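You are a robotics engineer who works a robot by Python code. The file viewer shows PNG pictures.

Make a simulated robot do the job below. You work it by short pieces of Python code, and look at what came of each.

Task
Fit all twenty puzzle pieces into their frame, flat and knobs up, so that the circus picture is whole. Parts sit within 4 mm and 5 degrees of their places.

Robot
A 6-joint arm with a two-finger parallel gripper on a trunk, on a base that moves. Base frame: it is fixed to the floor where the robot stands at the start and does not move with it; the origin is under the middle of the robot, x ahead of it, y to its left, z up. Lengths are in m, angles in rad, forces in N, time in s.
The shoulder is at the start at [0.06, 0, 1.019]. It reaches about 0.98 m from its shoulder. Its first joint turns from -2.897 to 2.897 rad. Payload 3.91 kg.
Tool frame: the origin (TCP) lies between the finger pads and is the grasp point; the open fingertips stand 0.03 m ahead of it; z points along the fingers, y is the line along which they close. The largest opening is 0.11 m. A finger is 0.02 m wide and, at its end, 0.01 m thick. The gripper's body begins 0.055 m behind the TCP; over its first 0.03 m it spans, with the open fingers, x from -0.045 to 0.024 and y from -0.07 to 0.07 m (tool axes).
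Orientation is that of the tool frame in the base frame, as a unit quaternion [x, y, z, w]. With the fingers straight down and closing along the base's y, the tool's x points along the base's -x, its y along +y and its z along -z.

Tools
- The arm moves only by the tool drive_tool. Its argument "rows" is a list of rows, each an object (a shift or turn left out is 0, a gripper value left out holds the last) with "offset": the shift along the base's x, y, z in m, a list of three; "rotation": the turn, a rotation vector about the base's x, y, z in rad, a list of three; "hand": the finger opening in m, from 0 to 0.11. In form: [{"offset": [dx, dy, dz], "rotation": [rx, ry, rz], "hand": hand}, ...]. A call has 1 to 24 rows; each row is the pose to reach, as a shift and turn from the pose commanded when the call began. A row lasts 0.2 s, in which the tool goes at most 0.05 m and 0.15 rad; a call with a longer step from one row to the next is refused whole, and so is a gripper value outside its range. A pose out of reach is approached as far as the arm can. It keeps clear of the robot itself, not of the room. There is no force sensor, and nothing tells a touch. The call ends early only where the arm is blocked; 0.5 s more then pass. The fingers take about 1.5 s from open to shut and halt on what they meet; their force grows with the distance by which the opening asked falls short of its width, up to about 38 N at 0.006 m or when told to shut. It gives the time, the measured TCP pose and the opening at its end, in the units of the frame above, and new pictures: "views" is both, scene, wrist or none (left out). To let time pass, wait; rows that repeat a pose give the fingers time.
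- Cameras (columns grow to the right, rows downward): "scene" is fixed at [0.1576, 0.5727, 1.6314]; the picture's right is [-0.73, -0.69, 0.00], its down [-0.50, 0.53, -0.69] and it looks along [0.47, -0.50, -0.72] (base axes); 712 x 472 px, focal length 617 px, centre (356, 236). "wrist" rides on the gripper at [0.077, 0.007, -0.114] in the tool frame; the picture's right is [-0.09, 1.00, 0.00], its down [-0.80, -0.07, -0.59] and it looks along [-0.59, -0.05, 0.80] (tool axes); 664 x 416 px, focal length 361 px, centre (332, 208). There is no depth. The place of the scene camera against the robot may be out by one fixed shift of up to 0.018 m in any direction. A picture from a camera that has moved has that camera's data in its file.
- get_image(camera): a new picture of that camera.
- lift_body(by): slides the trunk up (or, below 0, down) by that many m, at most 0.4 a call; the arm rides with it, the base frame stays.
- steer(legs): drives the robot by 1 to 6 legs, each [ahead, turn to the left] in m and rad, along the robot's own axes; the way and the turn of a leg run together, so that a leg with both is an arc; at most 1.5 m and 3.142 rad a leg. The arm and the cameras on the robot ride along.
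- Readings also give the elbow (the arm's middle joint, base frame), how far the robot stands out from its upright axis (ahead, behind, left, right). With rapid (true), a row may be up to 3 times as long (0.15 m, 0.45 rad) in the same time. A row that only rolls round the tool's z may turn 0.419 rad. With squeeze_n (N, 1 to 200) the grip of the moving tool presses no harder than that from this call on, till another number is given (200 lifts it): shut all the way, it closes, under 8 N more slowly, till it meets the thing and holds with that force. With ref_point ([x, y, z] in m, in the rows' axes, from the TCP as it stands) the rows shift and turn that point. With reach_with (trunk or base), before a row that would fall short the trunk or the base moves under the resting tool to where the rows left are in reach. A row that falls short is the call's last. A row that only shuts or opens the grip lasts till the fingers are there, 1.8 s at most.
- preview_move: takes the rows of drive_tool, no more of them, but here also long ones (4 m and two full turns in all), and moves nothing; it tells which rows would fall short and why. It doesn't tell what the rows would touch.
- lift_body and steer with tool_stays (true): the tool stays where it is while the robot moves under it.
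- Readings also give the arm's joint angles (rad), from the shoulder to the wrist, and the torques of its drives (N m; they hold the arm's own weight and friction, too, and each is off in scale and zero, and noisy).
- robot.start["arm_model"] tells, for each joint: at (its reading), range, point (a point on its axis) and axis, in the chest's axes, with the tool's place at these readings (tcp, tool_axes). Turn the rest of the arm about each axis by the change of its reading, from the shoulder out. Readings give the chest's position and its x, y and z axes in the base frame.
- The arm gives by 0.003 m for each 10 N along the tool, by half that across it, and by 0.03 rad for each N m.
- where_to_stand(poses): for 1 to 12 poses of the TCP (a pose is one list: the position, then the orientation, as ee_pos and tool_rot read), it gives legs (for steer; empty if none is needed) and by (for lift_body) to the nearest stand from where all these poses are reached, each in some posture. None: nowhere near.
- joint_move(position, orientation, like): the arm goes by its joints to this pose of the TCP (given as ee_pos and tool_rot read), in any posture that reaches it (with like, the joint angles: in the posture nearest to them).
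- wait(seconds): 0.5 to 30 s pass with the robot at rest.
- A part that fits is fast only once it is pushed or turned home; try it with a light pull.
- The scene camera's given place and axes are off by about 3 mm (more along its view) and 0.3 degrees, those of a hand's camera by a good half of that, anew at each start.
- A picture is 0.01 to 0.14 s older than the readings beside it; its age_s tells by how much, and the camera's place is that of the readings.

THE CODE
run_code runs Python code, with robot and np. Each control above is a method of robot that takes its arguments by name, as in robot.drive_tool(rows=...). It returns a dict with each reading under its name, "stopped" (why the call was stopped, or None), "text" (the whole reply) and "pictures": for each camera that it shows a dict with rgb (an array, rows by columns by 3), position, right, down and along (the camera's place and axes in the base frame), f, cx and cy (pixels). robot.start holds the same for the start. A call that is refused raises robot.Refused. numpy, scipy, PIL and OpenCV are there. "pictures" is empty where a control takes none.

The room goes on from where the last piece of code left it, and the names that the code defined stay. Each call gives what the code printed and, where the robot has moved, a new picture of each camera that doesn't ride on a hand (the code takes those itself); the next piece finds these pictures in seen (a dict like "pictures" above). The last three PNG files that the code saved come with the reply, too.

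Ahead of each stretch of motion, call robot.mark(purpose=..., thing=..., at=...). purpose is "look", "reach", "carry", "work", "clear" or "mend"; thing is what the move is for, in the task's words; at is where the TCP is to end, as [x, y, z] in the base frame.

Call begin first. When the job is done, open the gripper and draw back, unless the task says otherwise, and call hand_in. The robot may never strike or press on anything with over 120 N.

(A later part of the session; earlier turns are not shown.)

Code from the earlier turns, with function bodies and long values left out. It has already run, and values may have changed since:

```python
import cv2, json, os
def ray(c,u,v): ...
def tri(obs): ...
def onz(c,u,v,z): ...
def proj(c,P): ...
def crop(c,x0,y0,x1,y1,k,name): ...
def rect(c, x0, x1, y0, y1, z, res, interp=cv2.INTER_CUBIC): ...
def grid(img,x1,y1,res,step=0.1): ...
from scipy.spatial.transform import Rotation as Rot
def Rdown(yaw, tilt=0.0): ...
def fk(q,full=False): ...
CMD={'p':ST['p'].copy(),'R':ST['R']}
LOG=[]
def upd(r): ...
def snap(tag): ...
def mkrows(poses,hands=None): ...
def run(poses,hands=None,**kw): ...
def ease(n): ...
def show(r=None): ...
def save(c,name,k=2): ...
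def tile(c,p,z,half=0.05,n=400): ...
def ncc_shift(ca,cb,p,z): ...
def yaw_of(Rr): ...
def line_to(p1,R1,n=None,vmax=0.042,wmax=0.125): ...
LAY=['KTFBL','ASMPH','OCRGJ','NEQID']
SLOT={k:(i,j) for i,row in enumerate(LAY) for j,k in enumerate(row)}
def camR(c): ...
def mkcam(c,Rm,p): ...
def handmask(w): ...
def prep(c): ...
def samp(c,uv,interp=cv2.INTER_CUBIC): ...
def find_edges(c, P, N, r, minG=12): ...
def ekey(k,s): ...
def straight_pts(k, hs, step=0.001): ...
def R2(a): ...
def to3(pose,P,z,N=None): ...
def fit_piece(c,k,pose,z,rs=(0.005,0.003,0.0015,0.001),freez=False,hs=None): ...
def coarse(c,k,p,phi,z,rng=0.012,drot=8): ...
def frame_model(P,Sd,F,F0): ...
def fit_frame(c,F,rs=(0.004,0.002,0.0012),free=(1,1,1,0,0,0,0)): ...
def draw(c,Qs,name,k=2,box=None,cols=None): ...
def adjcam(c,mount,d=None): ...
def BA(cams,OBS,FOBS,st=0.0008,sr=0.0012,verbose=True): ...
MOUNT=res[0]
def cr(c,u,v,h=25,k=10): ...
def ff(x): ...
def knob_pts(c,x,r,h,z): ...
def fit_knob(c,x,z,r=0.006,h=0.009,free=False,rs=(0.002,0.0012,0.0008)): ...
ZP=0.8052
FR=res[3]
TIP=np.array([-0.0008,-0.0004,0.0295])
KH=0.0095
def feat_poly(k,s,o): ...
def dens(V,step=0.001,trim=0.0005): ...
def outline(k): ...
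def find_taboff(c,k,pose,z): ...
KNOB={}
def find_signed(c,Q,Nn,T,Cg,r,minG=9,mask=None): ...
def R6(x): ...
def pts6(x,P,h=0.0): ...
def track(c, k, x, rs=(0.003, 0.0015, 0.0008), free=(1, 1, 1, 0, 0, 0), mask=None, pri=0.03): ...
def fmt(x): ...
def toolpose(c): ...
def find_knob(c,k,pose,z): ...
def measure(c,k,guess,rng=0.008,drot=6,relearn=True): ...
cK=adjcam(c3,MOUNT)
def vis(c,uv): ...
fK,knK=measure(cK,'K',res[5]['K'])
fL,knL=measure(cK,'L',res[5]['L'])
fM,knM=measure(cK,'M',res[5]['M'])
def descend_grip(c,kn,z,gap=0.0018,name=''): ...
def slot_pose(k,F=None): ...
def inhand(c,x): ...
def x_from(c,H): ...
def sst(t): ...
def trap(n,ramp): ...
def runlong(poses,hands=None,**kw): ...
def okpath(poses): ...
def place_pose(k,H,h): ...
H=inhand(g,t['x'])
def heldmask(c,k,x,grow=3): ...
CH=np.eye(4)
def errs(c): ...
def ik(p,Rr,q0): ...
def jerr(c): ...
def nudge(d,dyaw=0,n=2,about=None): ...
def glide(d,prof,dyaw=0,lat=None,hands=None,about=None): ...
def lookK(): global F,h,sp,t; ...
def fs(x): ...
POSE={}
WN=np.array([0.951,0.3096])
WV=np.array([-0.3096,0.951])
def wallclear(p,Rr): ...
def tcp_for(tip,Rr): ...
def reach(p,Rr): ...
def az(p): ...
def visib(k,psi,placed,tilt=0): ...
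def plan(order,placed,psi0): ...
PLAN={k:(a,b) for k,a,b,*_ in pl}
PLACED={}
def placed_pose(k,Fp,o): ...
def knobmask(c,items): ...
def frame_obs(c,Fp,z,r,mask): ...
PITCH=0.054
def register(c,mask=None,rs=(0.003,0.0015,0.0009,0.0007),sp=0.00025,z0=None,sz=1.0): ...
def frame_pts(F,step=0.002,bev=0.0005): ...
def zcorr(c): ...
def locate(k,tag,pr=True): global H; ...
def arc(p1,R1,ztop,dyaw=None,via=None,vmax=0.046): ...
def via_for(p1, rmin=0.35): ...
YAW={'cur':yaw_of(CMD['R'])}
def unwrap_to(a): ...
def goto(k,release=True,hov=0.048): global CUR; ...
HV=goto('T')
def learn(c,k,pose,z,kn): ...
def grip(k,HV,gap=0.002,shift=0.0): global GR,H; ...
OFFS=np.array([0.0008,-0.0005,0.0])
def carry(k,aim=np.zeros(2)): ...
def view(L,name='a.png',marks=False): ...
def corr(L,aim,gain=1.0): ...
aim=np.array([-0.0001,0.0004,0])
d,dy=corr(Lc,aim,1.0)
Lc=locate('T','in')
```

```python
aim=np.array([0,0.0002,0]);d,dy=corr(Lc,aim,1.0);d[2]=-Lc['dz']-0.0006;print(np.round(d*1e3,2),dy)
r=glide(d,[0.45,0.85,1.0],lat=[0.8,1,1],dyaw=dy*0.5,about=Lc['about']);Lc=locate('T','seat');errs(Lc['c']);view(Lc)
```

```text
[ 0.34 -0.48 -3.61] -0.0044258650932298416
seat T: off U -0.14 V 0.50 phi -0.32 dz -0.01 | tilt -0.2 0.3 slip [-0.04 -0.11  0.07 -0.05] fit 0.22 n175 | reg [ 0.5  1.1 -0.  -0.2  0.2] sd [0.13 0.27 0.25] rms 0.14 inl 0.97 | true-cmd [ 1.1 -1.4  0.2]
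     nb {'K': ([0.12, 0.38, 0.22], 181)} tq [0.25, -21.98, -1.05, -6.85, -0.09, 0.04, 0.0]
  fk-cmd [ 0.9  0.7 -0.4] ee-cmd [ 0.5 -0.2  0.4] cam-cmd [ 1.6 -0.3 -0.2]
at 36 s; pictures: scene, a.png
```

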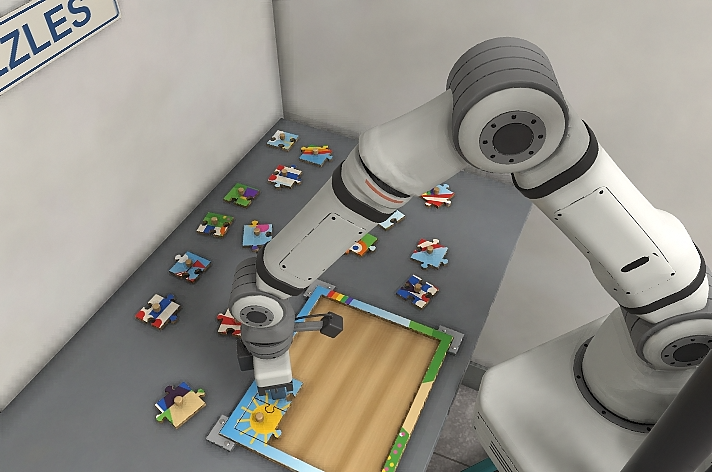

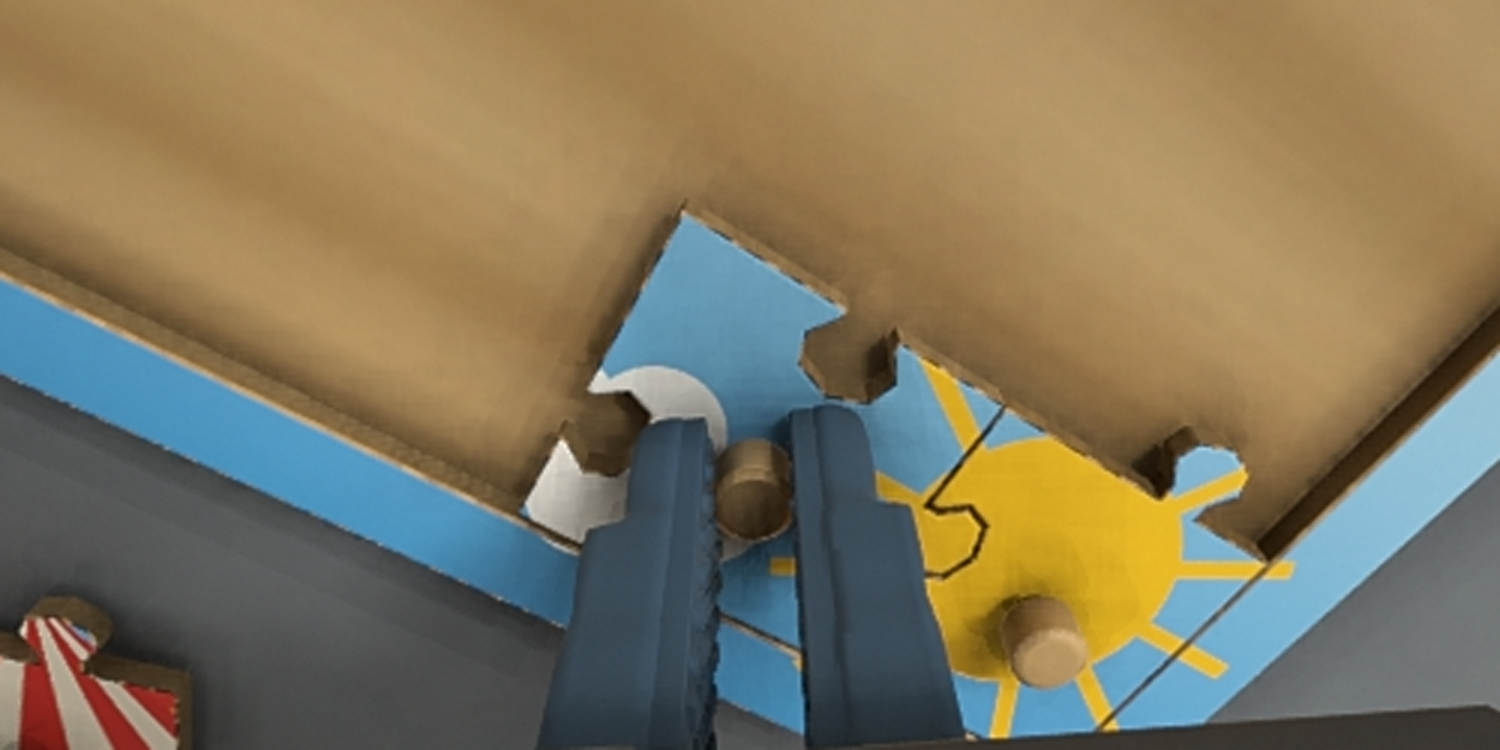

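```python
REG=[]
def readerr(c):
    T=CH@fk(np.array(c['joints']));pc,_=toolpose(c);return (pc+c['ee']+T[:3,3]+[0,-0.0006,0.0003])/3-c['cmd_p']
def commit(k,L):
    for q,o in L['G']['O'].items():
        if L['G']['n'][q]>60: PLACED[q]=o
    PLACED[k]=L['e'].copy()
    REG.append((k,YAW['cur'],(L['true']-L['cmd'])))
    print('placed',{q:np.round(o*[1e3,1e3,57.3],2).tolist() for q,o in PLACED.items()})
def offs_for(psi):
    A=np.vstack([np.hstack([np.eye(2),R2(a)])/0.5 for _,a,_ in REG]+[np.eye(4)/np.array([1.5,1.5,0.7,0.7])]);b=np.r_[np.concatenate([v[:2]*1e3/0.5 for *_,v in REG]),np.zeros(4)]
    x=np.linalg.lstsq(A,b,rcond=None)[0];return np.r_[(x[:2]+R2(psi)@x[2:])*1e-3,0.0003]
REG.append(('K',0.305,np.array([0.0008,-0.0005,0])))
commit('T',Lc)
def aim_for(k,G=None):
    i,j=SLOT[k];O=dict(PLACED);O.update({q:o for q,o in (G['O'].items() if G else []) if G['n'][q]>60});lo=[];
    for (di,dj) in ((-1,0),(1,0),(0,-1),(0,1)):
        if 0<=i+di<4 and 0<=j+dj<5 and LAY[i+di][j+dj] in O:
            o=O[LAY[i+di][j+dj]];rel=np.array([di,dj])*PITCH/2   # from the neighbour's centre to the shared edge
            lo.append(o[:2]+o[2]*np.array([-rel[1],rel[0]]))
    if not lo: return np.zeros(3)
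    lo=np.array(lo);a=0.7*(lo.max(0)+lo.min(0))/2
    if i==0: a[0]=min(a[0],0.0001)
    if i==3: a[0]=max(a[0],-0.0001)
    if j==0: a[1]=min(a[1],0.0001)
    if j==4: a[1]=max(a[1],-0.0001)
    return np.r_[a,0]
def fetch(k,**kw):
    global HV,OFFS,Lc
    HV=goto(k)
    if HV is None or HV['f']['rms']>0.35 or abs(HV['f']['z']-ZP)>0.004: print('check');return False
    if not grip(k,HV,**kw): print('check grip');return False
    OFFS=offs_for(PLAN[k][1]);Lc=carry(k,aim_for(k)[:2]);errs(Lc['c']);view(Lc,marks=True);return True
fetch('S')
```

```text
placed {'K': [0.12, 0.38, 0.22], 'T': [-0.14, 0.5, -0.32]}
to S 14 rows, wall clearance 0.151
  fk-cmd [-0.3 -1.  -0.7] ee-cmd [-1.1 -1.7 -0.9] cam-cmd [ 1.1 -2.6 -1.1]
S pose [589.2 -68.7] 107.44 z 804.38 [34, 32, 31, 31] rms 0.15 knob local [ 4.  -3.7] e 0.19 23
  vs map [ 0.7  1.2 -0.2]
grip S w 0.0108 descent [  1.2   8.1 -47.7] knob-tip [ 0.3  0.2 -2. ] turned 0.23 tilt [-0.3  0. ] fit 0.19 n 191/209
  fk-cmd [ 0.  -1.6 -0.9] ee-cmd [-0.1 -2.2 -0.7] cam-cmd [ 1.7 -3.1 -1.2]
carry S 16 rows, turn -89, wall clearance 0.160
over S: off U -0.09 V 1.09 phi -0.41 dz 11.44 | tilt 1.1 0.7 slip [ 0.24 -0.08 -0.18  0.05] fit 0.24 n168 | reg [ 0.9 -0.9  0.2 -0.1  0.2] sd [0.14 0.09 0.12] rms 0.18 inl 0.98 | true-cmd [ 0.4 -0.   0.4]
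     nb {'K': ([-0.03, 0.37, 0.23], 371), 'T': ([-0.39, 0.19, -0.3], 175)} tq [0.18, -20.27, -0.42, -6.91, -0.08, 0.1, -0.03]
  fk-cmd [ 0.6  0.1 -0.2] ee-cmd [ 0.8 -1.   0. ] cam-cmd [ 1.4 -1.   0.7]
at 47 s; pictures: scene, hover.png, a.png
```

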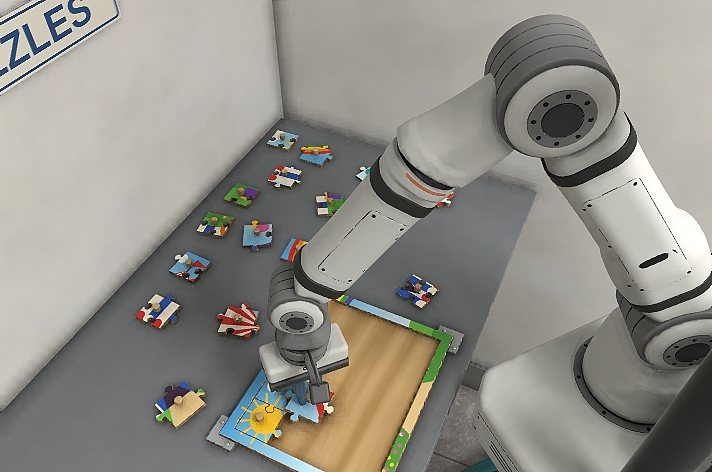

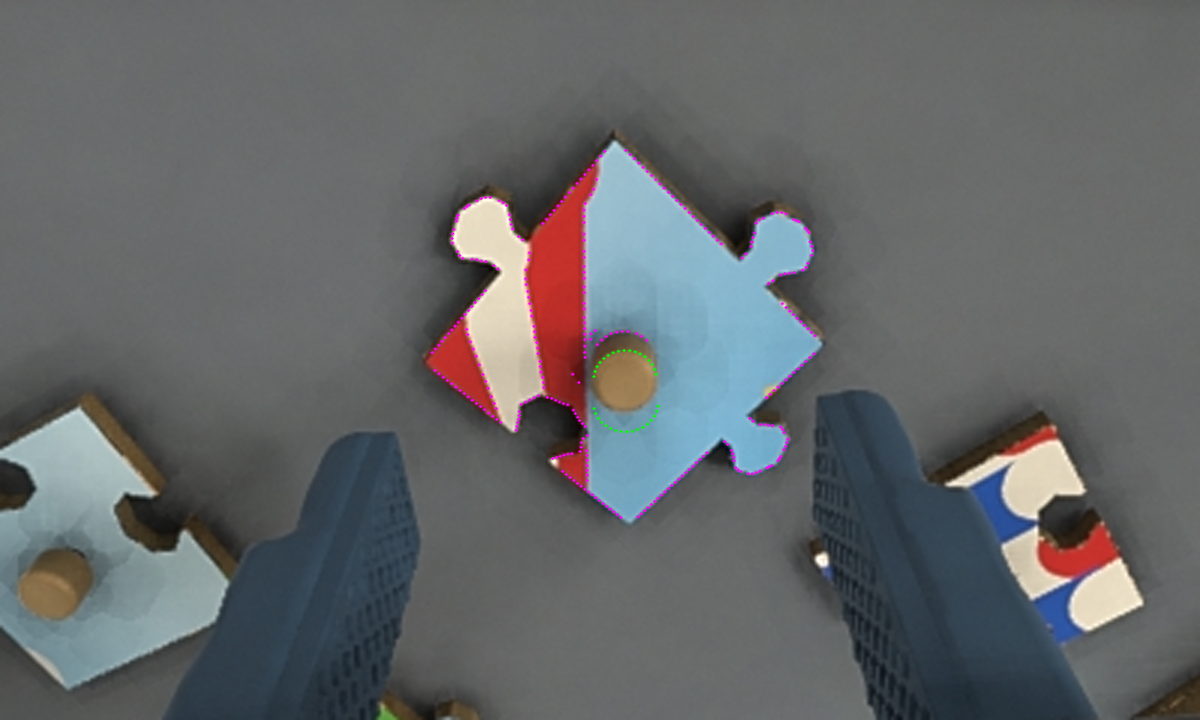

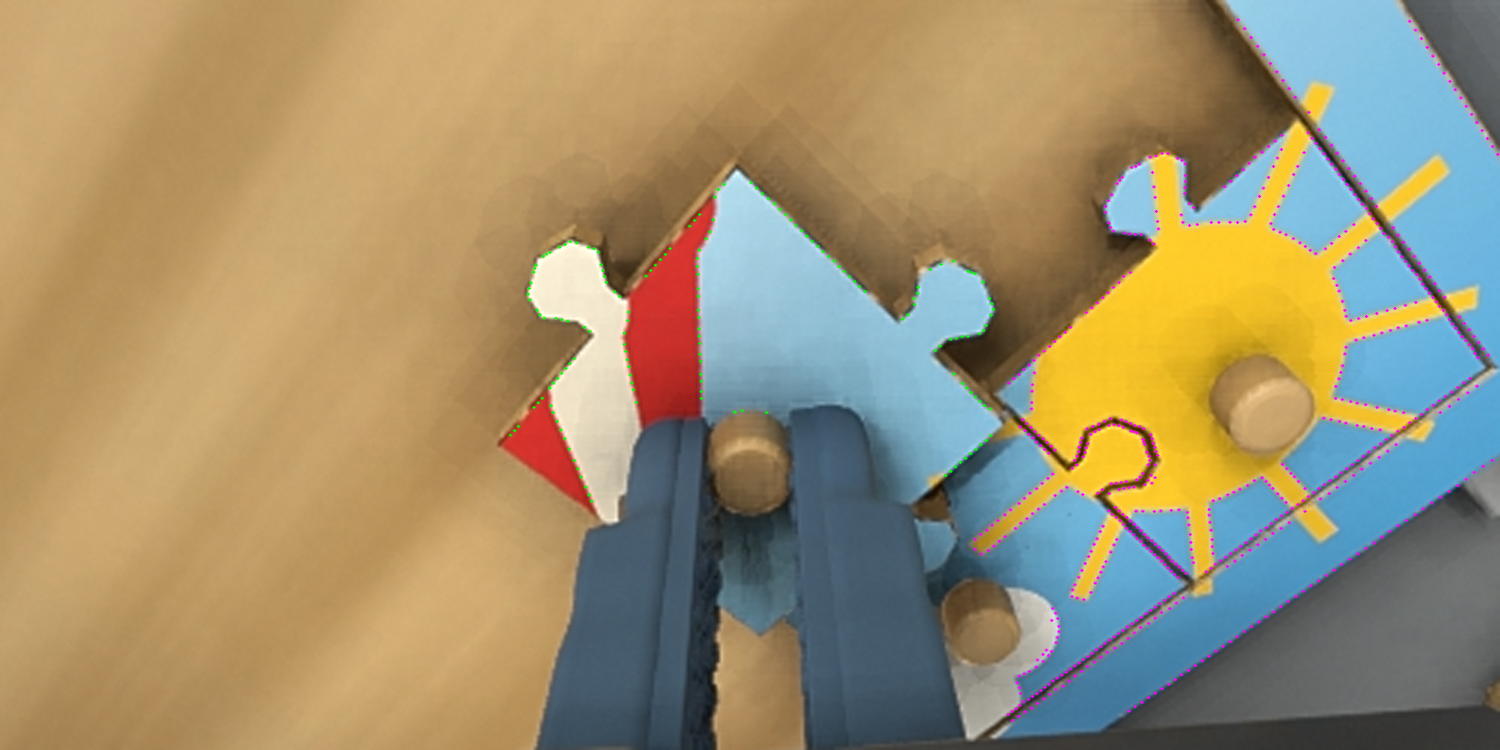

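```python
def find_knob(c,k,pose,z):
    g=np.arange(-5,5.1,0.5)*1e-3;D=np.array([(a,b) for a in g for b in g])@R2(pose[2]).T
    P,N=knob_pts(c,pose[:2],0.006,KH,z);sc_=0
    for o,sg in((-0.0012,1),(0.0012,-1)):
        I=samp(c,proj(c,(P+N*o)[None]+np.c_[D,np.zeros(len(D))][:,None]),cv2.INTER_LINEAR);ch=I/(I.sum(2,keepdims=True)+1e-6)
        sc_=sc_+sg*np.exp(-(np.linalg.norm(ch-[0.44,0.34,0.22],axis=2)/0.06)**2).mean(1)+(0 if sg>0 else 0.002*np.minimum(np.linalg.norm(I-I0,axis=2),60).mean(1));I0=I
    x=pose[:2]+D[np.argmax(sc_)];y,e,n=fit_knob(c,x,z,h=KH,rs=(0.0007,0.0006));return y[:2],e,n
for c,k,f in ((cK,'K',fK),(cK,'L',fL),(cK,'M',fM),(HV['c'],'S',HV['f'])):
    kn,e,n=find_knob(c,k,f['pose'],f['z']);print(k,np.round((kn-f['pose'][:2])@R2(f['pose'][2])*1e3,1),round(e,2),n)
learn(HV['c'],'S',HV['f']['pose'],HV['f']['z'],kn)
ASY=np.array([0.0009,-0.0004,0.0001])
def insert(k,L,tol=0.0006):
    global Lc
    for it in range(5):
        aim=aim_for(k,L['G']);d,dy=corr(L,aim);dr=-0.3*(readerr(L['c'])-ASY)
        if L['dz']<0.0095 and np.linalg.norm(d)<tol and abs(dy)<0.009: break
        d[2]=0.0084-L['dz'];d=d-dr*(1 if it==0 else 0.5)
        glide(d,[0.35,0.7,0.92,1.0] if it==0 else [0.5,0.9,1.0],lat=[0.5,0.87,1,1] if it==0 else None,dyaw=dy*(0.8 if abs(dy)>0.003 else 0),about=L['about']);Lc=L=locate(k,'low')
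    else: print('not lined up');return False
    d[2]=0.0038-L['dz'];z0=L['dz']
    glide(d*[0.8,0.8,1],[0.08,0.4,0.8,1.0],lat=[0.8,1,1,1],dyaw=dy*(0.5 if abs(dy)>0.003 else 0),about=L['about']);Lc=L=locate(k,'in')
    if L['dz']>0.0056 or np.abs(L['t6']['x'][4:]).max()>0.035: print('caught?');view(L);return False
    aim=aim_for(k,L['G'])*0.5;d,dy=corr(L,aim,0.8);d[2]=-L['dz']-0.0007
    glide(d,[0.45,0.85,1.0],lat=[0.8,1,1],dyaw=dy*(0.5 if abs(dy)>0.004 else 0),about=L['about']);Lc=L=locate(k,'seat');view(L)
    if L['dz']>0.0012 or np.abs(L['t6']['x'][4:]).max()>0.035: print('not down?');return False
    commit(k,L);return True
insert('S',Lc)
```

```text
K [ 1.6 -0.1] 0.1 31
L [ 0.9 -2. ] 0.16 34
M [-1.7 -1.4] 0.22 33
S [ 1.2 -1.1] 0.15 34
low S: off U 0.57 V -0.14 phi 0.08 dz 8.38 | tilt 0.9 0.8 slip [ 0.24 -0.09 -0.23  0.03] fit 0.24 n167 | reg [ 0.7 -0.5 -0.1 -0.8  0.2] sd [0.14 0.09 0.11] rms 0.19 inl 0.97 | true-cmd [1.4 0.  0.4]
     nb {'K': ([0.03, 0.37, 0.2], 372), 'T': ([-0.4, 0.2, -0.34], 177)} tq [-0.04, -19.76, -0.53, -6.39, 0.02, 0.02, 0.03]
low S: off U -0.83 V 0.61 phi 0.08 dz 8.08 | tilt 0.9 0.8 slip [ 0.24 -0.09 -0.24  0.04] fit 0.24 n168 | reg [-0.8  0.   0.1 -0.9  0.2] sd [0.14 0.09 0.11] rms 0.20 inl 0.98 | true-cmd [0.6 0.2 0.1]
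     nb {'K': ([0.01, 0.38, 0.22], 373), 'T': ([-0.38, 0.2, -0.29], 179)} tq [-0.19, -19.62, 0.05, -6.26, -0.1, 0.06, 0.02]
low S: off U -1.47 V 0.11 phi 0.12 dz 7.56 | tilt 0.8 0.7 slip [ 0.24 -0.09 -0.24  0.05] fit 0.24 n169 | reg [ 0.7 -0.6  0.2 -0.3  0.2] sd [0.14 0.08 0.11] rms 0.19 inl 0.95 | true-cmd [-0.4 -0.4 -0.6]
     nb {'K': ([0.02, 0.38, 0.24], 374), 'T': ([-0.39, 0.22, -0.33], 179)} tq [-0.32, -19.99, -0.06, -6.41, 0.01, -0.08, 0.02]
low S: off U -0.23 V -0.40 phi 0.13 dz 8.49 | tilt 1.0 0.8 slip [ 0.23 -0.09 -0.21  0.05] fit 0.24 n168 | reg [-0.2 -0.9  0.2 -0.5  0.2] sd [0.14 0.09 0.11] rms 0.19 inl 0.98 | true-cmd [ 0.  -1.  -0.4]
     nb {'K': ([-0.03, 0.37, 0.24], 374), 'T': ([-0.4, 0.19, -0.29], 181)} tq [0.0, -19.59, -0.85, -6.56, -0.1, 0.03, 0.05]
low S: off U 0.27 V 1.15 phi 0.13 dz 9.00 | tilt 0.9 0.8 slip [ 0.22 -0.08 -0.18  0.07] fit 0.24 n168 | reg [ 1.1 -0.7 -0.  -0.3  0.2] sd [0.14 0.08 0.12] rms 0.19 inl 0.97 | true-cmd [0.4 0.2 0.4]
     nb {'K': ([0.01, 0.37, 0.22], 371), 'T': ([-0.39, 0.21, -0.33], 175)} tq [-0.13, -19.41, -0.63, -6.56, -0.01, 0.1, 0.0]
not lined up
at 51 s; pictures: scene
```

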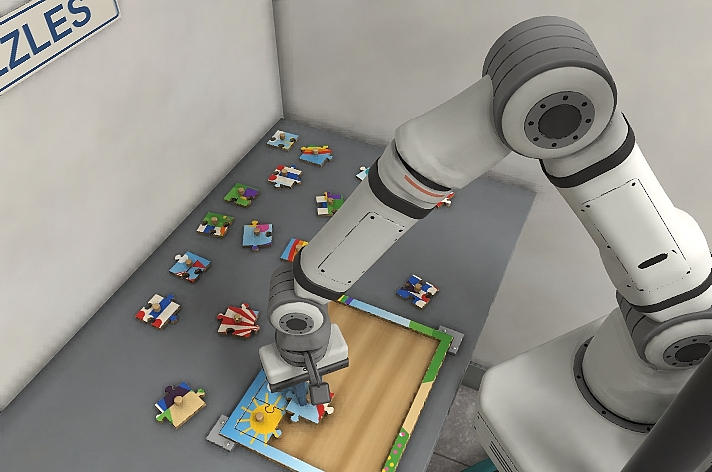

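```python
import io,contextlib
def retrack(c0,k,Hk):
    c=adjcam(prep(c0),MOUNT);t=track(c,k,x_from(c,Hk),rs=(0.002,0.001,0.0007),free=(1,1,1,1,0,0));G=register(c,heldmask(c,k,t['x']),z0=FR['z']-zcorr(c),sz=0.6)
    pt,Rt=toolpose(c);return pt-np.r_[G['x'][:2]*1e-3,G['z']-FR['z']],c
HS_={'S':H}
for k in 'KT':
    g=adjcam(prep([c for c in LOG if c['tag']=='grip'+k][0]),MOUNT);pt,Rt=toolpose(g);tip=pt+Rt@TIP;ph=POSE[k][2]
    t=track(g,k,np.r_[tip[:2]-R2(ph)@KNOB[k],ph,tip[2]-0.003],free=(1,1,1,1,0,0));HS_[k]=inhand(g,t['x'])
keep=dict(PLACED);TAB={}
for k,pl_ in (('K',''),('T','K'),('S','KT')):
    PLACED={q:keep[q] for q in pl_};prev=None;TAB[k]=[]
    for c0 in [c for c in LOG if k in c['tag'] and not c['tag'].startswith(('hover','grip')) and c['tag']!='overK2']:
        tr,c=retrack(c0,k,HS_[k]);a=az(tr);Rr=np.eye(3);Rr[:2,:2]=R2(a)
        row=dict(cmd=c['cmd_p']@Rr,true=tr@Rr,read=readerr(c)@Rr,q=np.array(c['joints']),cmdw=c['cmd_p'],truew=tr,een=(c['ee']-tr)@Rr,camn=(toolpose(c)[0]-tr)@Rr);TAB[k].append(row)
        s_='%-7s e(rad,tan,z) %s'%(c['tag'],np.round((tr-c['cmd_p'])@Rr*1e3,2))
        if prev: s_+=' dcmd %s dtrue %s'%(np.round((c['cmd_p']-prev['cmdw'])@Rr*1e3,2),np.round((tr-prev['truew'])@Rr*1e3,2))
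        print(s_,'ee noise',np.round(row['een']*1e3,1),'cam',np.round(row['camn']*1e3,1),row['q'][[0,1,3,5]]);prev=row
PLACED=keep
```

```text
overK   e(rad,tan,z) [ 1.5   1.78 -2.68] ee noise [0.9 0.  0.8] cam [ 0.9 -0.9 -0.8] [-1.192  0.653  1.78   0.71 ]
overK3  e(rad,tan,z) [ 1.68  1.72 -2.4 ] dcmd [0. 0. 0.] dtrue [ 0.18 -0.06  0.29] ee noise [0.8 0.  0.9] cam [ 0.8 -0.9 -0.7] [-1.192  0.653  1.78   0.71 ]
overK4  e(rad,tan,z) [ 0.27  0.04 -0.98] dcmd [-2.61 -1.53  0.  ] dtrue [-4.01 -3.22  1.42] ee noise [ 0.4 -0.6  0.6] cam [-0.2 -0.1 -1. ] [-1.185  0.644  1.792  0.703]
K       e(rad,tan,z) [-0.49 -0.74 -0.12] dcmd [ 0.04  0.85 -8.  ] dtrue [-0.72  0.06 -7.14] ee noise [-1.  -0.6  0.4] cam [ 0.7 -0.2 -0.7] [-1.185  0.654  1.798  0.689]
K       e(rad,tan,z) [-0.83 -1.32  1.16] dcmd [ 1.92  1.75 -2.5 ] dtrue [ 1.58  1.17 -1.22] ee noise [ 1.3 -0.1  0.5] cam [ 1.5 -0.3 -0.1] [-1.189  0.66   1.792  0.691]
seatK   e(rad,tan,z) [ 0.12 -0.93  1.35] dcmd [ 1.07  0.16 -3.  ] dtrue [ 2.02  0.56 -2.81] ee noise [ 0.5  0.4 -0.2] cam [ 0.4 -0.4 -0.1] [-1.189  0.667  1.787  0.689]
overT   e(rad,tan,z) [-1.71 -2.24  1.4 ] ee noise [0.9 1.9 0.1] cam [-0.4  1.3 -1.2] [-1.098  0.599  1.88   0.665]
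lowT    e(rad,tan,z) [-1.24 -2.46  1.03] dcmd [ 0.56  0.39 -3.2 ] dtrue [ 1.04  0.16 -3.58] ee noise [1.9 1.6 0.4] cam [ 1.6  0.3 -0.9] [-1.1    0.607  1.878  0.658]
lowT    e(rad,tan,z) [-0.52 -2.53  0.63] dcmd [ 0.88  1.14 -0.8 ] dtrue [ 1.61  1.07 -1.2 ] ee noise [0.3 0.4 1.2] cam [ 0.6 -0.3 -0.9] [-1.101  0.613  1.873  0.66 ]
inT     e(rad,tan,z) [-0.38 -2.14  0.13] dcmd [-0.84  0.19 -4.2 ] dtrue [-0.7   0.57 -4.7 ] ee noise [1.4 1.7 0.1] cam [1.3 0.4 0.1] [-1.101  0.62   1.876  0.649]
seatT   e(rad,tan,z) [-0.19 -1.76  0.29] dcmd [-0.07 -0.59 -3.61] dtrue [ 0.12 -0.2  -3.46] ee noise [0.4 1.3 0.1] cam [ 1.1  0.5 -0.5] [-1.101  0.627  1.876  0.642]
overS   e(rad,tan,z) [ 0.28 -0.3   0.41] ee noise [-0.4 -1.  -0.4] cam [ 0.  -1.3  0.3] [-1.136  0.525  2.035  0.581]
lowS    e(rad,tan,z) [ 0.99 -0.95  0.37] dcmd [-0.6  -0.78 -2.98] dtrue [ 0.11 -1.43 -3.03] ee noise [-0.7  0.1 -0.8] cam [ 0.1 -0.8 -1.7] [-1.133  0.531  2.035  0.574]
lowS    e(rad,tan,z) [ 0.59 -0.29  0.15] dcmd [-0.52  0.66 -0.06] dtrue [-0.91  1.33 -0.28] ee noise [-0.7  0.7 -1.1] cam [-0.5  0.6 -0.8] [-1.136  0.531  2.039  0.572]
lowS    e(rad,tan,z) [-0.54 -0.03 -0.55] dcmd [ 0.28 -0.45  0.19] dtrue [-0.85 -0.2  -0.51] ee noise [-0.7  0.6 -1.1] cam [ 0.  -0.9 -0.1] [-1.136  0.529  2.04   0.569]
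lowS    e(rad,tan,z) [-0.66 -0.73 -0.36] dcmd [ 1.01 -0.28  0.7 ] dtrue [ 0.89 -0.98  0.89] ee noise [ 0.4  0.1 -0.2] cam [-0.8 -0.5 -0.7] [-1.133  0.531  2.037  0.574]
lowS    e(rad,tan,z) [ 0.42 -0.15  0.36] dcmd [ 0.07  0.55 -0.24] dtrue [1.15 1.14 0.49] ee noise [-0.2 -0.   0.2] cam [ 0.3 -1.2 -0.9] [-1.136  0.531  2.033  0.576]
at 51 s; pictures: none, as the robot has not moved
```

```python
idx=[0,1,3,4,5,6]
for k in 'KTS':
    cs=[c for c in LOG if k in c['tag'] and not c['tag'].startswith(('hover','grip')) and c['tag']!='overK2'];q0=None
    for c,row in zip(cs,TAB[k]):
        qc=ik(c['cmd_p'],Rot.from_quat(c['cmd_q']),c['joints'])[0];Rt=toolpose(adjcam(c,MOUNT))[1];qt=ik(row['truew'],Rot.from_matrix(Rt),c['joints'])[0]
        if q0 is None: q0=qc;qt0=qt;qr0=np.array(c['joints'])
        print('%-7s'%c['tag'],'cmd',np.round((qc-q0)[idx]*1e3,1),'seen',np.round((qt-qt0)[idx]*1e3,1),'read',np.round((np.array(c['joints'])-qr0)[idx]*1e3).astype(int),'read-cmd',np.round((np.array(c['joints'])-qc)[idx]*1e3,1))
    print()
```

```text
overK   cmd [0. 0. 0. 0. 0. 0.] seen [0. 0. 0. 0. 0. 0.] read [0 0 0 0 0 0] read-cmd [-3.8  9.2 -8.9  1.8  1.   3.7]
overK3  cmd [-0.  0. -0. -0.  0.  0.] seen [ 0.3 -0.4 -0.2  0.7 -0.1 -1. ] read [0 0 0 1 0 0] read-cmd [-3.8  9.2 -8.9  2.8  1.   3.7]
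overK4  cmd [ 2.8 -4.7  9.4  0.  -4.7 -2.8] seen [  6.2 -10.2  14.2   0.4  -5.   -7.3] read [ 7 -9 12  1 -7 -7] read-cmd [ 0.4  4.9 -6.3  2.8 -1.2 -0.5]
K       cmd [  1.3   9.3  11.3   0.  -20.5  -1.3] seen [  5.7   0.8  18.7  -0.9 -20.8  -6.7] read [  7   1  18   1 -21  -7] read-cmd [ 1.9  0.9 -2.1  2.8  0.6 -2.1]
K       cmd [ -2.   17.1   4.9   0.  -21.9   2. ] seen [  3.9   5.7  13.4   0.8 -20.6  -6.3] read [  3   7  12   1 -19  -4] read-cmd [ 1.2 -0.9 -1.7  2.8  4.  -2.3]
seatK   cmd [ -2.3  24.2   1.6   0.  -25.8   2.3] seen [  3.1  13.8   7.4   1.6 -23.7  -5.3] read [  3  14   7   1 -21  -4] read-cmd [ 1.5 -1.  -3.4  2.8  5.8 -2.6]

overT   cmd [0. 0. 0. 0. 0. 0.] seen [0. 0. 0. 0. 0. 0.] read [0 0 0 0 0 0] read-cmd [ 1.4 -1.6 -1.4  1.8  5.5 -4.2]
lowT    cmd [-0.8  6.8 -1.1  0.  -5.6 -3.1] seen [-0.2  8.5 -3.   0.4 -4.9  0.6] read [-2  8 -2  0 -7  2] read-cmd [ 0.1 -0.4 -2.3  1.8  4.1  0.9]
lowT    cmd [-3.   9.8 -4.   0.  -5.8 -5.6] seen [-2.2 12.6 -6.8  1.  -7.5 -7.7] read [-3 14 -7  0 -5 -5] read-cmd [ 1.3  2.6 -4.4  1.8  6.2 -3.6]
inT     cmd [ -3.3  16.   -0.2   0.  -15.9  -2.5] seen [ -3.3  20.5  -4.2   0.9 -16.6  -6.3] read [ -3  21  -4   0 -16  -5] read-cmd [ 1.7  3.3 -5.3  1.8  5.3 -6.7]
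seatT   cmd [ -2.2  22.6   0.8   0.  -23.4  -1.4] seen [ -3.7  27.2  -4.   -2.4 -23.2   6.8] read [ -3  28  -4   0 -23   4] read-cmd [ 0.6  3.8 -6.2  1.8  5.8  1.2]

overS   cmd [0. 0. 0. 0. 0. 0.] seen [0. 0. 0. 0. 0. 0.] read [0 0 0 0 0 0] read-cmd [ 2.4  1.  -1.2  6.7 -0.4 -4.5]
lowS    cmd [ 1.7  5.   2.7  0.  -7.8 -7.3] seen [  3.8   6.4   0.1   3.2  -6.  -13.6] read [  3   6   0   0  -7 -12] read-cmd [ 3.7  2.  -3.9  6.7  0.3 -9.2]
lowS    cmd [ 0.2  4.3  4.4  0.  -8.7 -5.9] seen [  0.6   5.6   2.9   1.6  -7.6 -10. ] read [ 0  6  4  0 -9 -9] read-cmd [ 2.1  2.7 -1.6  6.7 -0.7 -7.6]
lowS    cmd [ 1.2  4.4  3.4  0.  -7.8 -6.9] seen [  1.4   4.8   6.8   3.3 -12.3 -13.4] read [  0   4   5   0 -12  -9] read-cmd [ 1.2  0.6  0.4  6.7 -4.6 -6.6]
lowS    cmd [ 1.8  4.6 -0.   0.  -4.6 -7.5] seen [  3.1   4.4   3.7   1.8  -8.7 -14. ] read [  3   6   2   0  -7 -11] read-cmd [ 3.6  2.4  0.8  6.7 -2.8 -8. ]
lowS    cmd [ 0.6  5.2 -0.2  0.  -5.  -6.3] seen [  0.8   5.5  -0.5   2.3  -5.1 -10.6] read [ 0  6 -2  0 -5 -9] read-cmd [ 1.7  1.8 -3.   6.7 -0.4 -7.2]
at 51 s; pictures: none, as the robot has not moved
```

```python
EH=[]
def ebar(L):
    # mean of (piece offset in the base axes - commanded position), older looks weigh less
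    EH.append(np.r_[R2(L['sp'][2])@L['e'][:2],L['dz']]-L['cmd']);w=0.6**np.arange(len(EH))[::-1]
    return (np.array(EH)*w[:,None]).sum(0)/w.sum()
def step_to(k,L,dz,prof,lat,aim=None,gy=0.6,fresh=True):
    aim=aim_for(k,L['G']) if aim is None else aim;eb=ebar(L)
    d=np.r_[R2(L['sp'][2])@aim[:2],dz]-eb-CMD['p'];dy=aim[2]-L['e'][2]
    print('   step',np.round(d*1e3,2))
    glide(d,prof,lat=lat,dyaw=dy*(gy if abs(dy)>0.004 else 0),about=L['about'])
def miss(k,L): return np.linalg.norm(aim_for(k,L['G'])[:2]-L['e'][:2])
# earlier looks of this piece
for row in TAB['S'][:-1]: EH.append(np.r_[R2(Lc['sp'][2])@Lc['e'][:2],Lc['dz']]+(row['truew']-TAB['S'][-1]['truew'])-row['cmdw'])
step_to('S',Lc,0.0045,[0.08,0.35,0.75,1.0],[0.8,1,1,1]);Lc=locate('S','in');view(Lc)
```

```text
step [-0.1  -0.61 -4.16]
in S: off U 0.14 V -0.24 phi 0.08 dz 5.04 | tilt 0.5 0.7 slip [ 0.25 -0.1  -0.32  0.04] fit 0.24 n171 | reg [ 1.  -1.4  0.3 -0.3  0.2] sd [0.14 0.08 0.11] rms 0.20 inl 0.98 | true-cmd [ 0.8 -0.5  0.7]
     nb {'K': ([-0.03, 0.38, 0.21], 373), 'T': ([-0.19, 0.19, -0.15], 177)} tq [0.2, -19.37, -0.85, -6.26, -0.03, 0.01, -0.02]
at 52 s; pictures: scene, a.png
```

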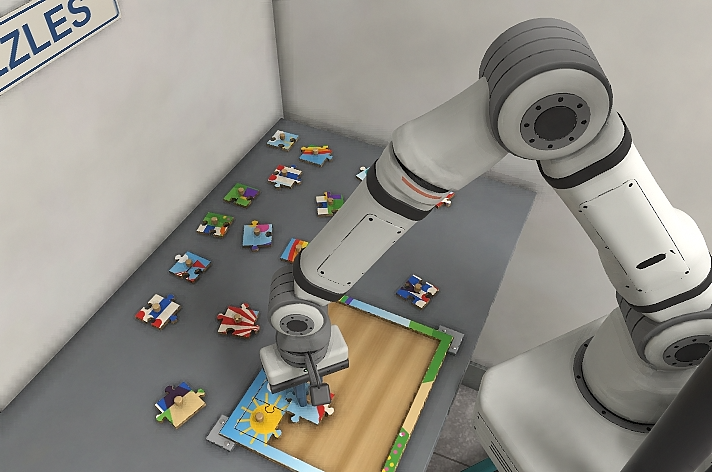

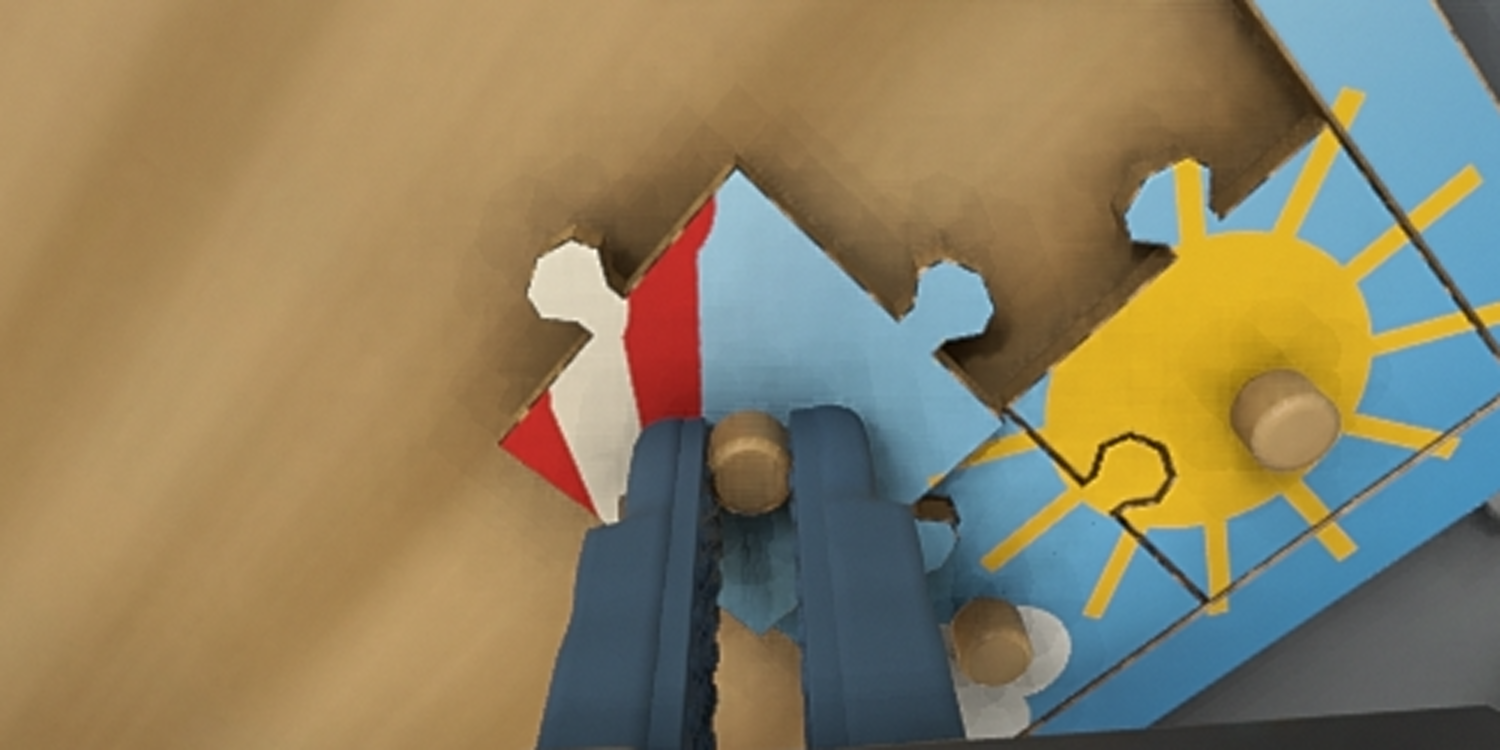

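```python
def seat(k,L):
    global Lc
    step_to(k,L,-0.0006,[0.4,0.8,1.0],[0.8,1,1],aim=aim_for(k,L['G'])*0.5,gy=0.4);Lc=L=locate(k,'seat');view(L)
    if L['dz']>0.0012 or np.abs(L['t6']['x'][4:]).max()>0.035: print('not down?');return False
    commit(k,L);return True
seat('S',Lc)
```

```text
step [ 0.02  0.05 -5.32]
seat S: off U -0.48 V -0.51 phi 0.10 dz 0.10 | tilt 0.4 0.3 slip [ 0.21 -0.07 -0.18  0.09] fit 0.22 n170 | reg [ 0.5 -0.9  0.2 -0.3  0.2] sd [0.14 0.08 0.1 ] rms 0.20 inl 0.98 | true-cmd [ 0.3 -1.   0.9]
     nb {'K': ([-0.04, 0.36, 0.19], 374), 'T': ([-0.15, 0.16, -0.03], 176)} tq [-0.23, -19.75, -0.38, -6.44, -0.19, 0.0, 0.1]
placed {'K': [-0.04, 0.36, 0.19], 'T': [-0.15, 0.16, -0.03], 'S': [-0.48, -0.51, 0.1]}
at 53 s; pictures: scene, a.png
```

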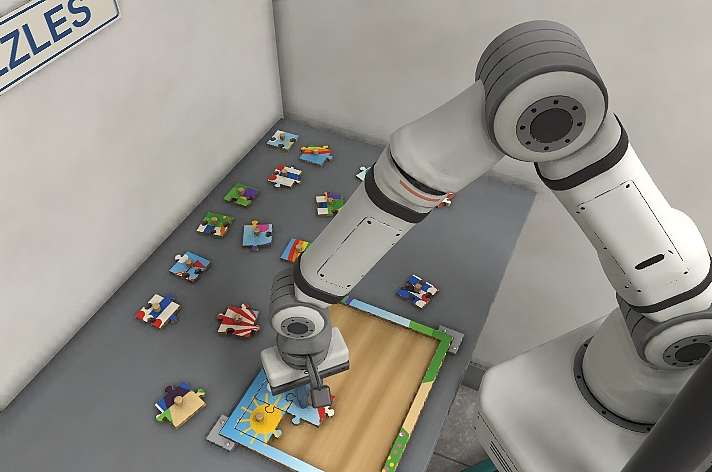

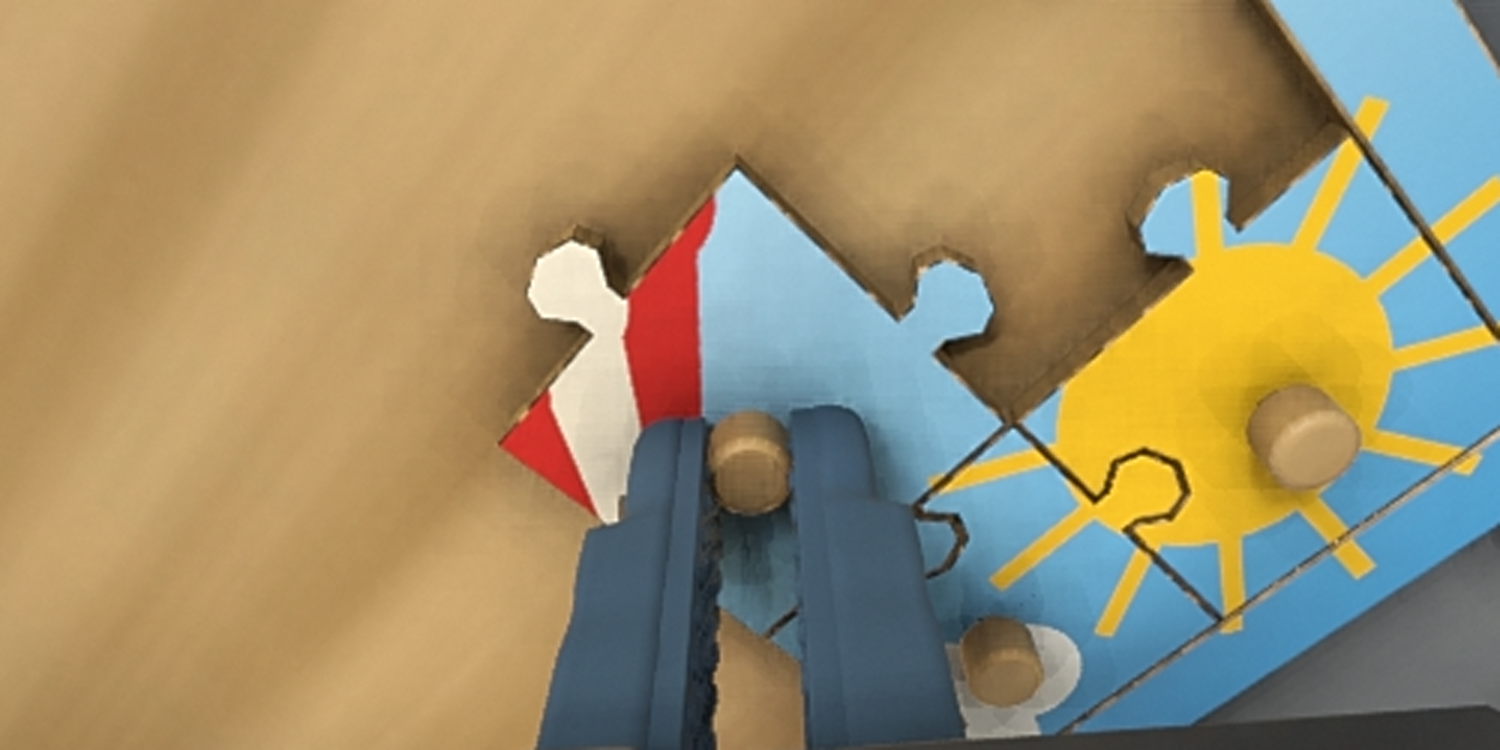

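```python
def trim(k,L,aim=np.zeros(3),gain=0.8):
    global Lc
    d,dy=corr(L,aim,gain);d[2]=0.0002;PLACED.pop(k,None);REG[:]=[q for q in REG if q[0]!=k]
    glide(d,[0.7,1.0],dyaw=dy*(0.5 if abs(dy)>0.005 else 0),about=L['about']);Lc=L=locate(k,'trim');commit(k,L)
trim('S',Lc,np.array([-0.0001,0.0002,0]))
```

```text
trim S: off U 0.38 V -0.14 phi 0.11 dz -0.10 | tilt 0.3 0.6 slip [ 0.23 -0.1  -0.33  0.1 ] fit 0.25 n170 | reg [ 0.6 -1.9  0.3 -0.1  0.2] sd [0.14 0.08 0.1 ] rms 0.19 inl 0.98 | true-cmd [ 0.9 -1.   0.7]
     nb {'K': ([-0.13, 0.34, 0.2], 374), 'T': ([-0.04, 0.13, 0.04], 175)} tq [-0.24, -19.53, -0.33, -6.24, -0.12, 0.04, 0.07]
placed {'K': [-0.13, 0.34, 0.2], 'T': [-0.04, 0.13, 0.04], 'S': [0.38, -0.14, 0.11]}
at 53 s; pictures: scene
```

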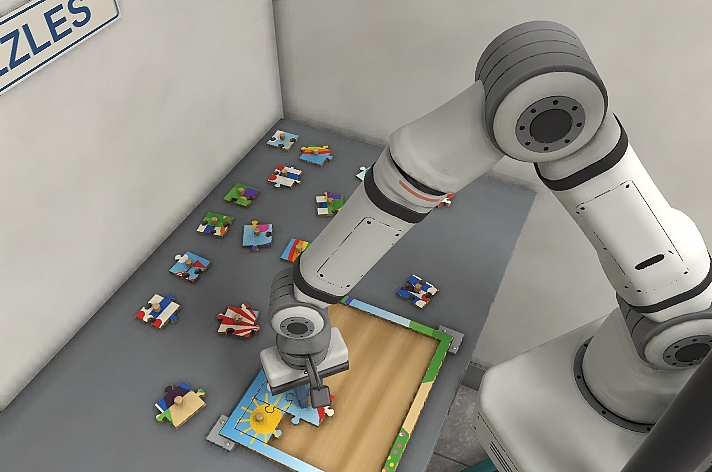

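```python
HV=goto('A');show();save(HV['c'],'a.png')
```

```text
to A 19 rows, wall clearance 0.020
  fk-cmd [-0.3  0.3 -0.6] ee-cmd [-0.9 -0.4 -0.1] cam-cmd [-0.5 -0.2 -2.2]
A pose [1035.2 -109.9] 200.66 z 804.57 [30, 49, 34, 30] rms 0.15 knob local [-3.4  1.7] e 0.09 32
  vs map [-1.2 -0.5  0.3]
t 58.3 ee [1.0054, -0.1071, 0.8784] err mm [-0.9 -0.4 -0.1] rot err deg [ 0.17 -0.1   0.12] w 0.0598 q [-0.274, 1.115, 0.0, 0.812, 0.002, 0.813, 0.002]
at 58 s; pictures: scene, hover.png, a.png
```

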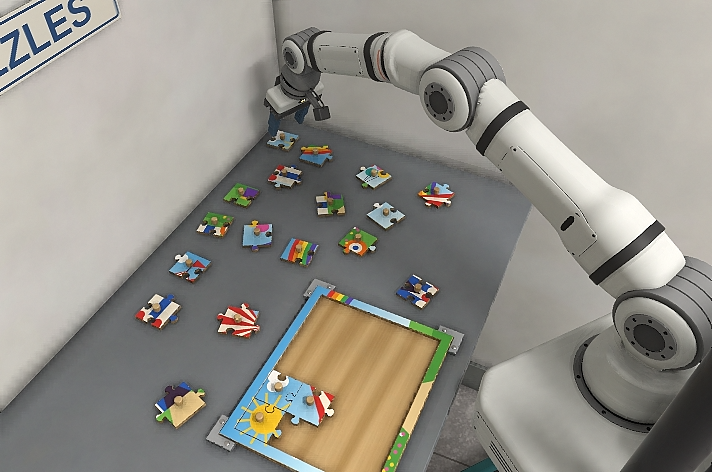

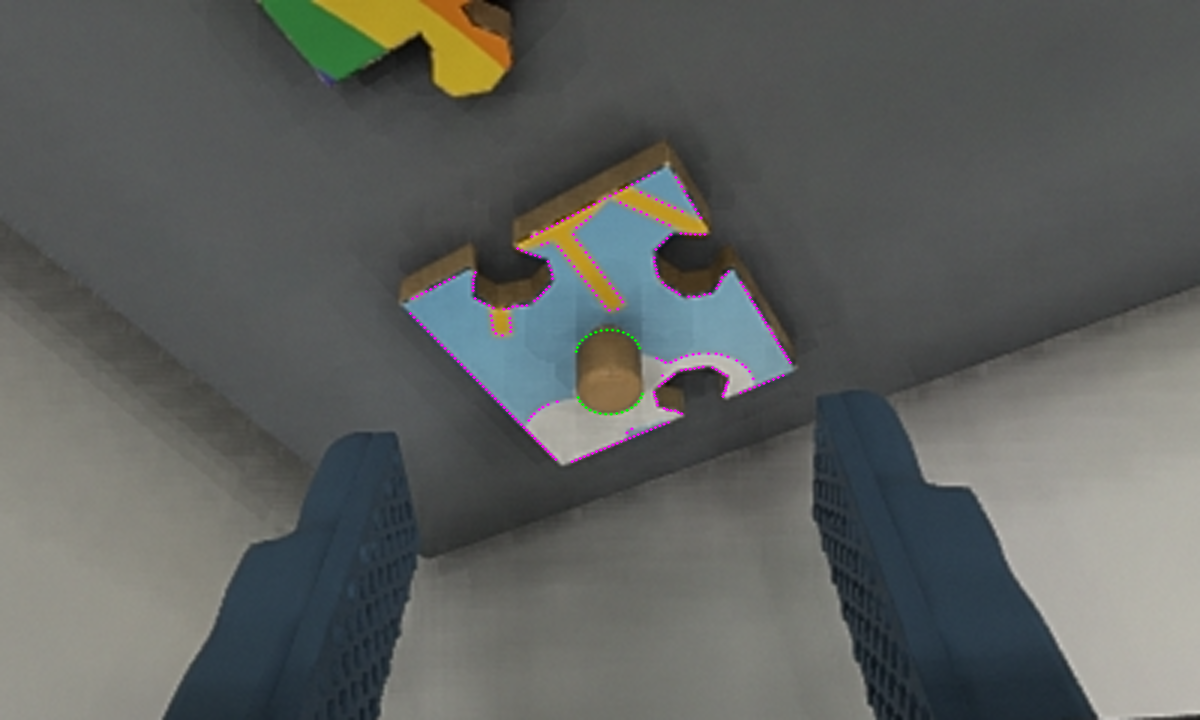

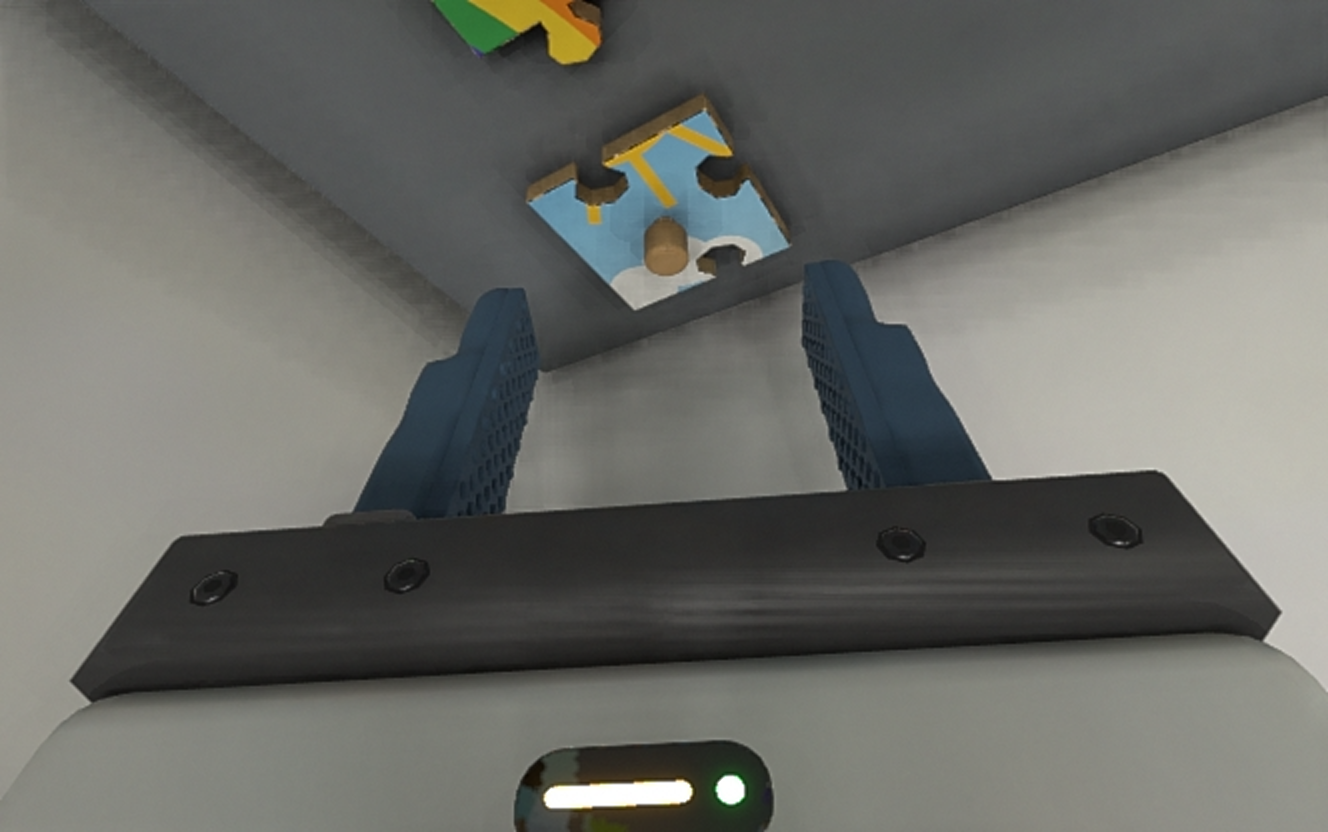

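```python
c=HV['c'];print([ (np.round(p[:2]@WN,4),np.round(p[:2]@WV,4)) for p in [onz(c,u/2,v/2,HV['f']['z']-0.007) for u,v in ((548,371),(1320,98),(300,190))]])
pt,Rt=toolpose(c);sh=0.002;d=np.r_[HV['kn'],HV['f']['z']+0.0015+(0.0095-sh)*np.sin(np.radians(23))]-(pt+Rt@(TIP+[sh,0,0]))
print(d,'clear',wallclear(pt+d,Rot.from_matrix(Rt)),'reach',reach(CMD['p']+d,CMD['R']))
if wallclear(pt+d,Rot.from_matrix(Rt))>0.007:
    print(grip('A',HV,gap=0.0015,shift=sh));_=draw(GR['c'],[GR['t']['uv']],'a.png',5,(190,40,480,260))
```

```text
[(np.float64(1.001), np.float64(-0.5001)), (np.float64(1.0), np.float64(-0.2653)), (np.float64(0.8972), np.float64(-0.5067))]
[ 0.02287136 -0.00224373 -0.0396641 ] clear 0.010231782604591788 reach 0.7590796775640861
grip A w 0.0109 descent [ 22.9  -2.2 -39.7] knob-tip [-0.9 -0.2 -5.9] turned -0.04 tilt [-0.1  0.1] fit 0.17 n 237/258
  fk-cmd [0.  1.5 0.1] ee-cmd [0.2 0.9 1.1] cam-cmd [ 0.6 -0.5  1.1]
True
at 61 s; pictures: scene, a.png
```

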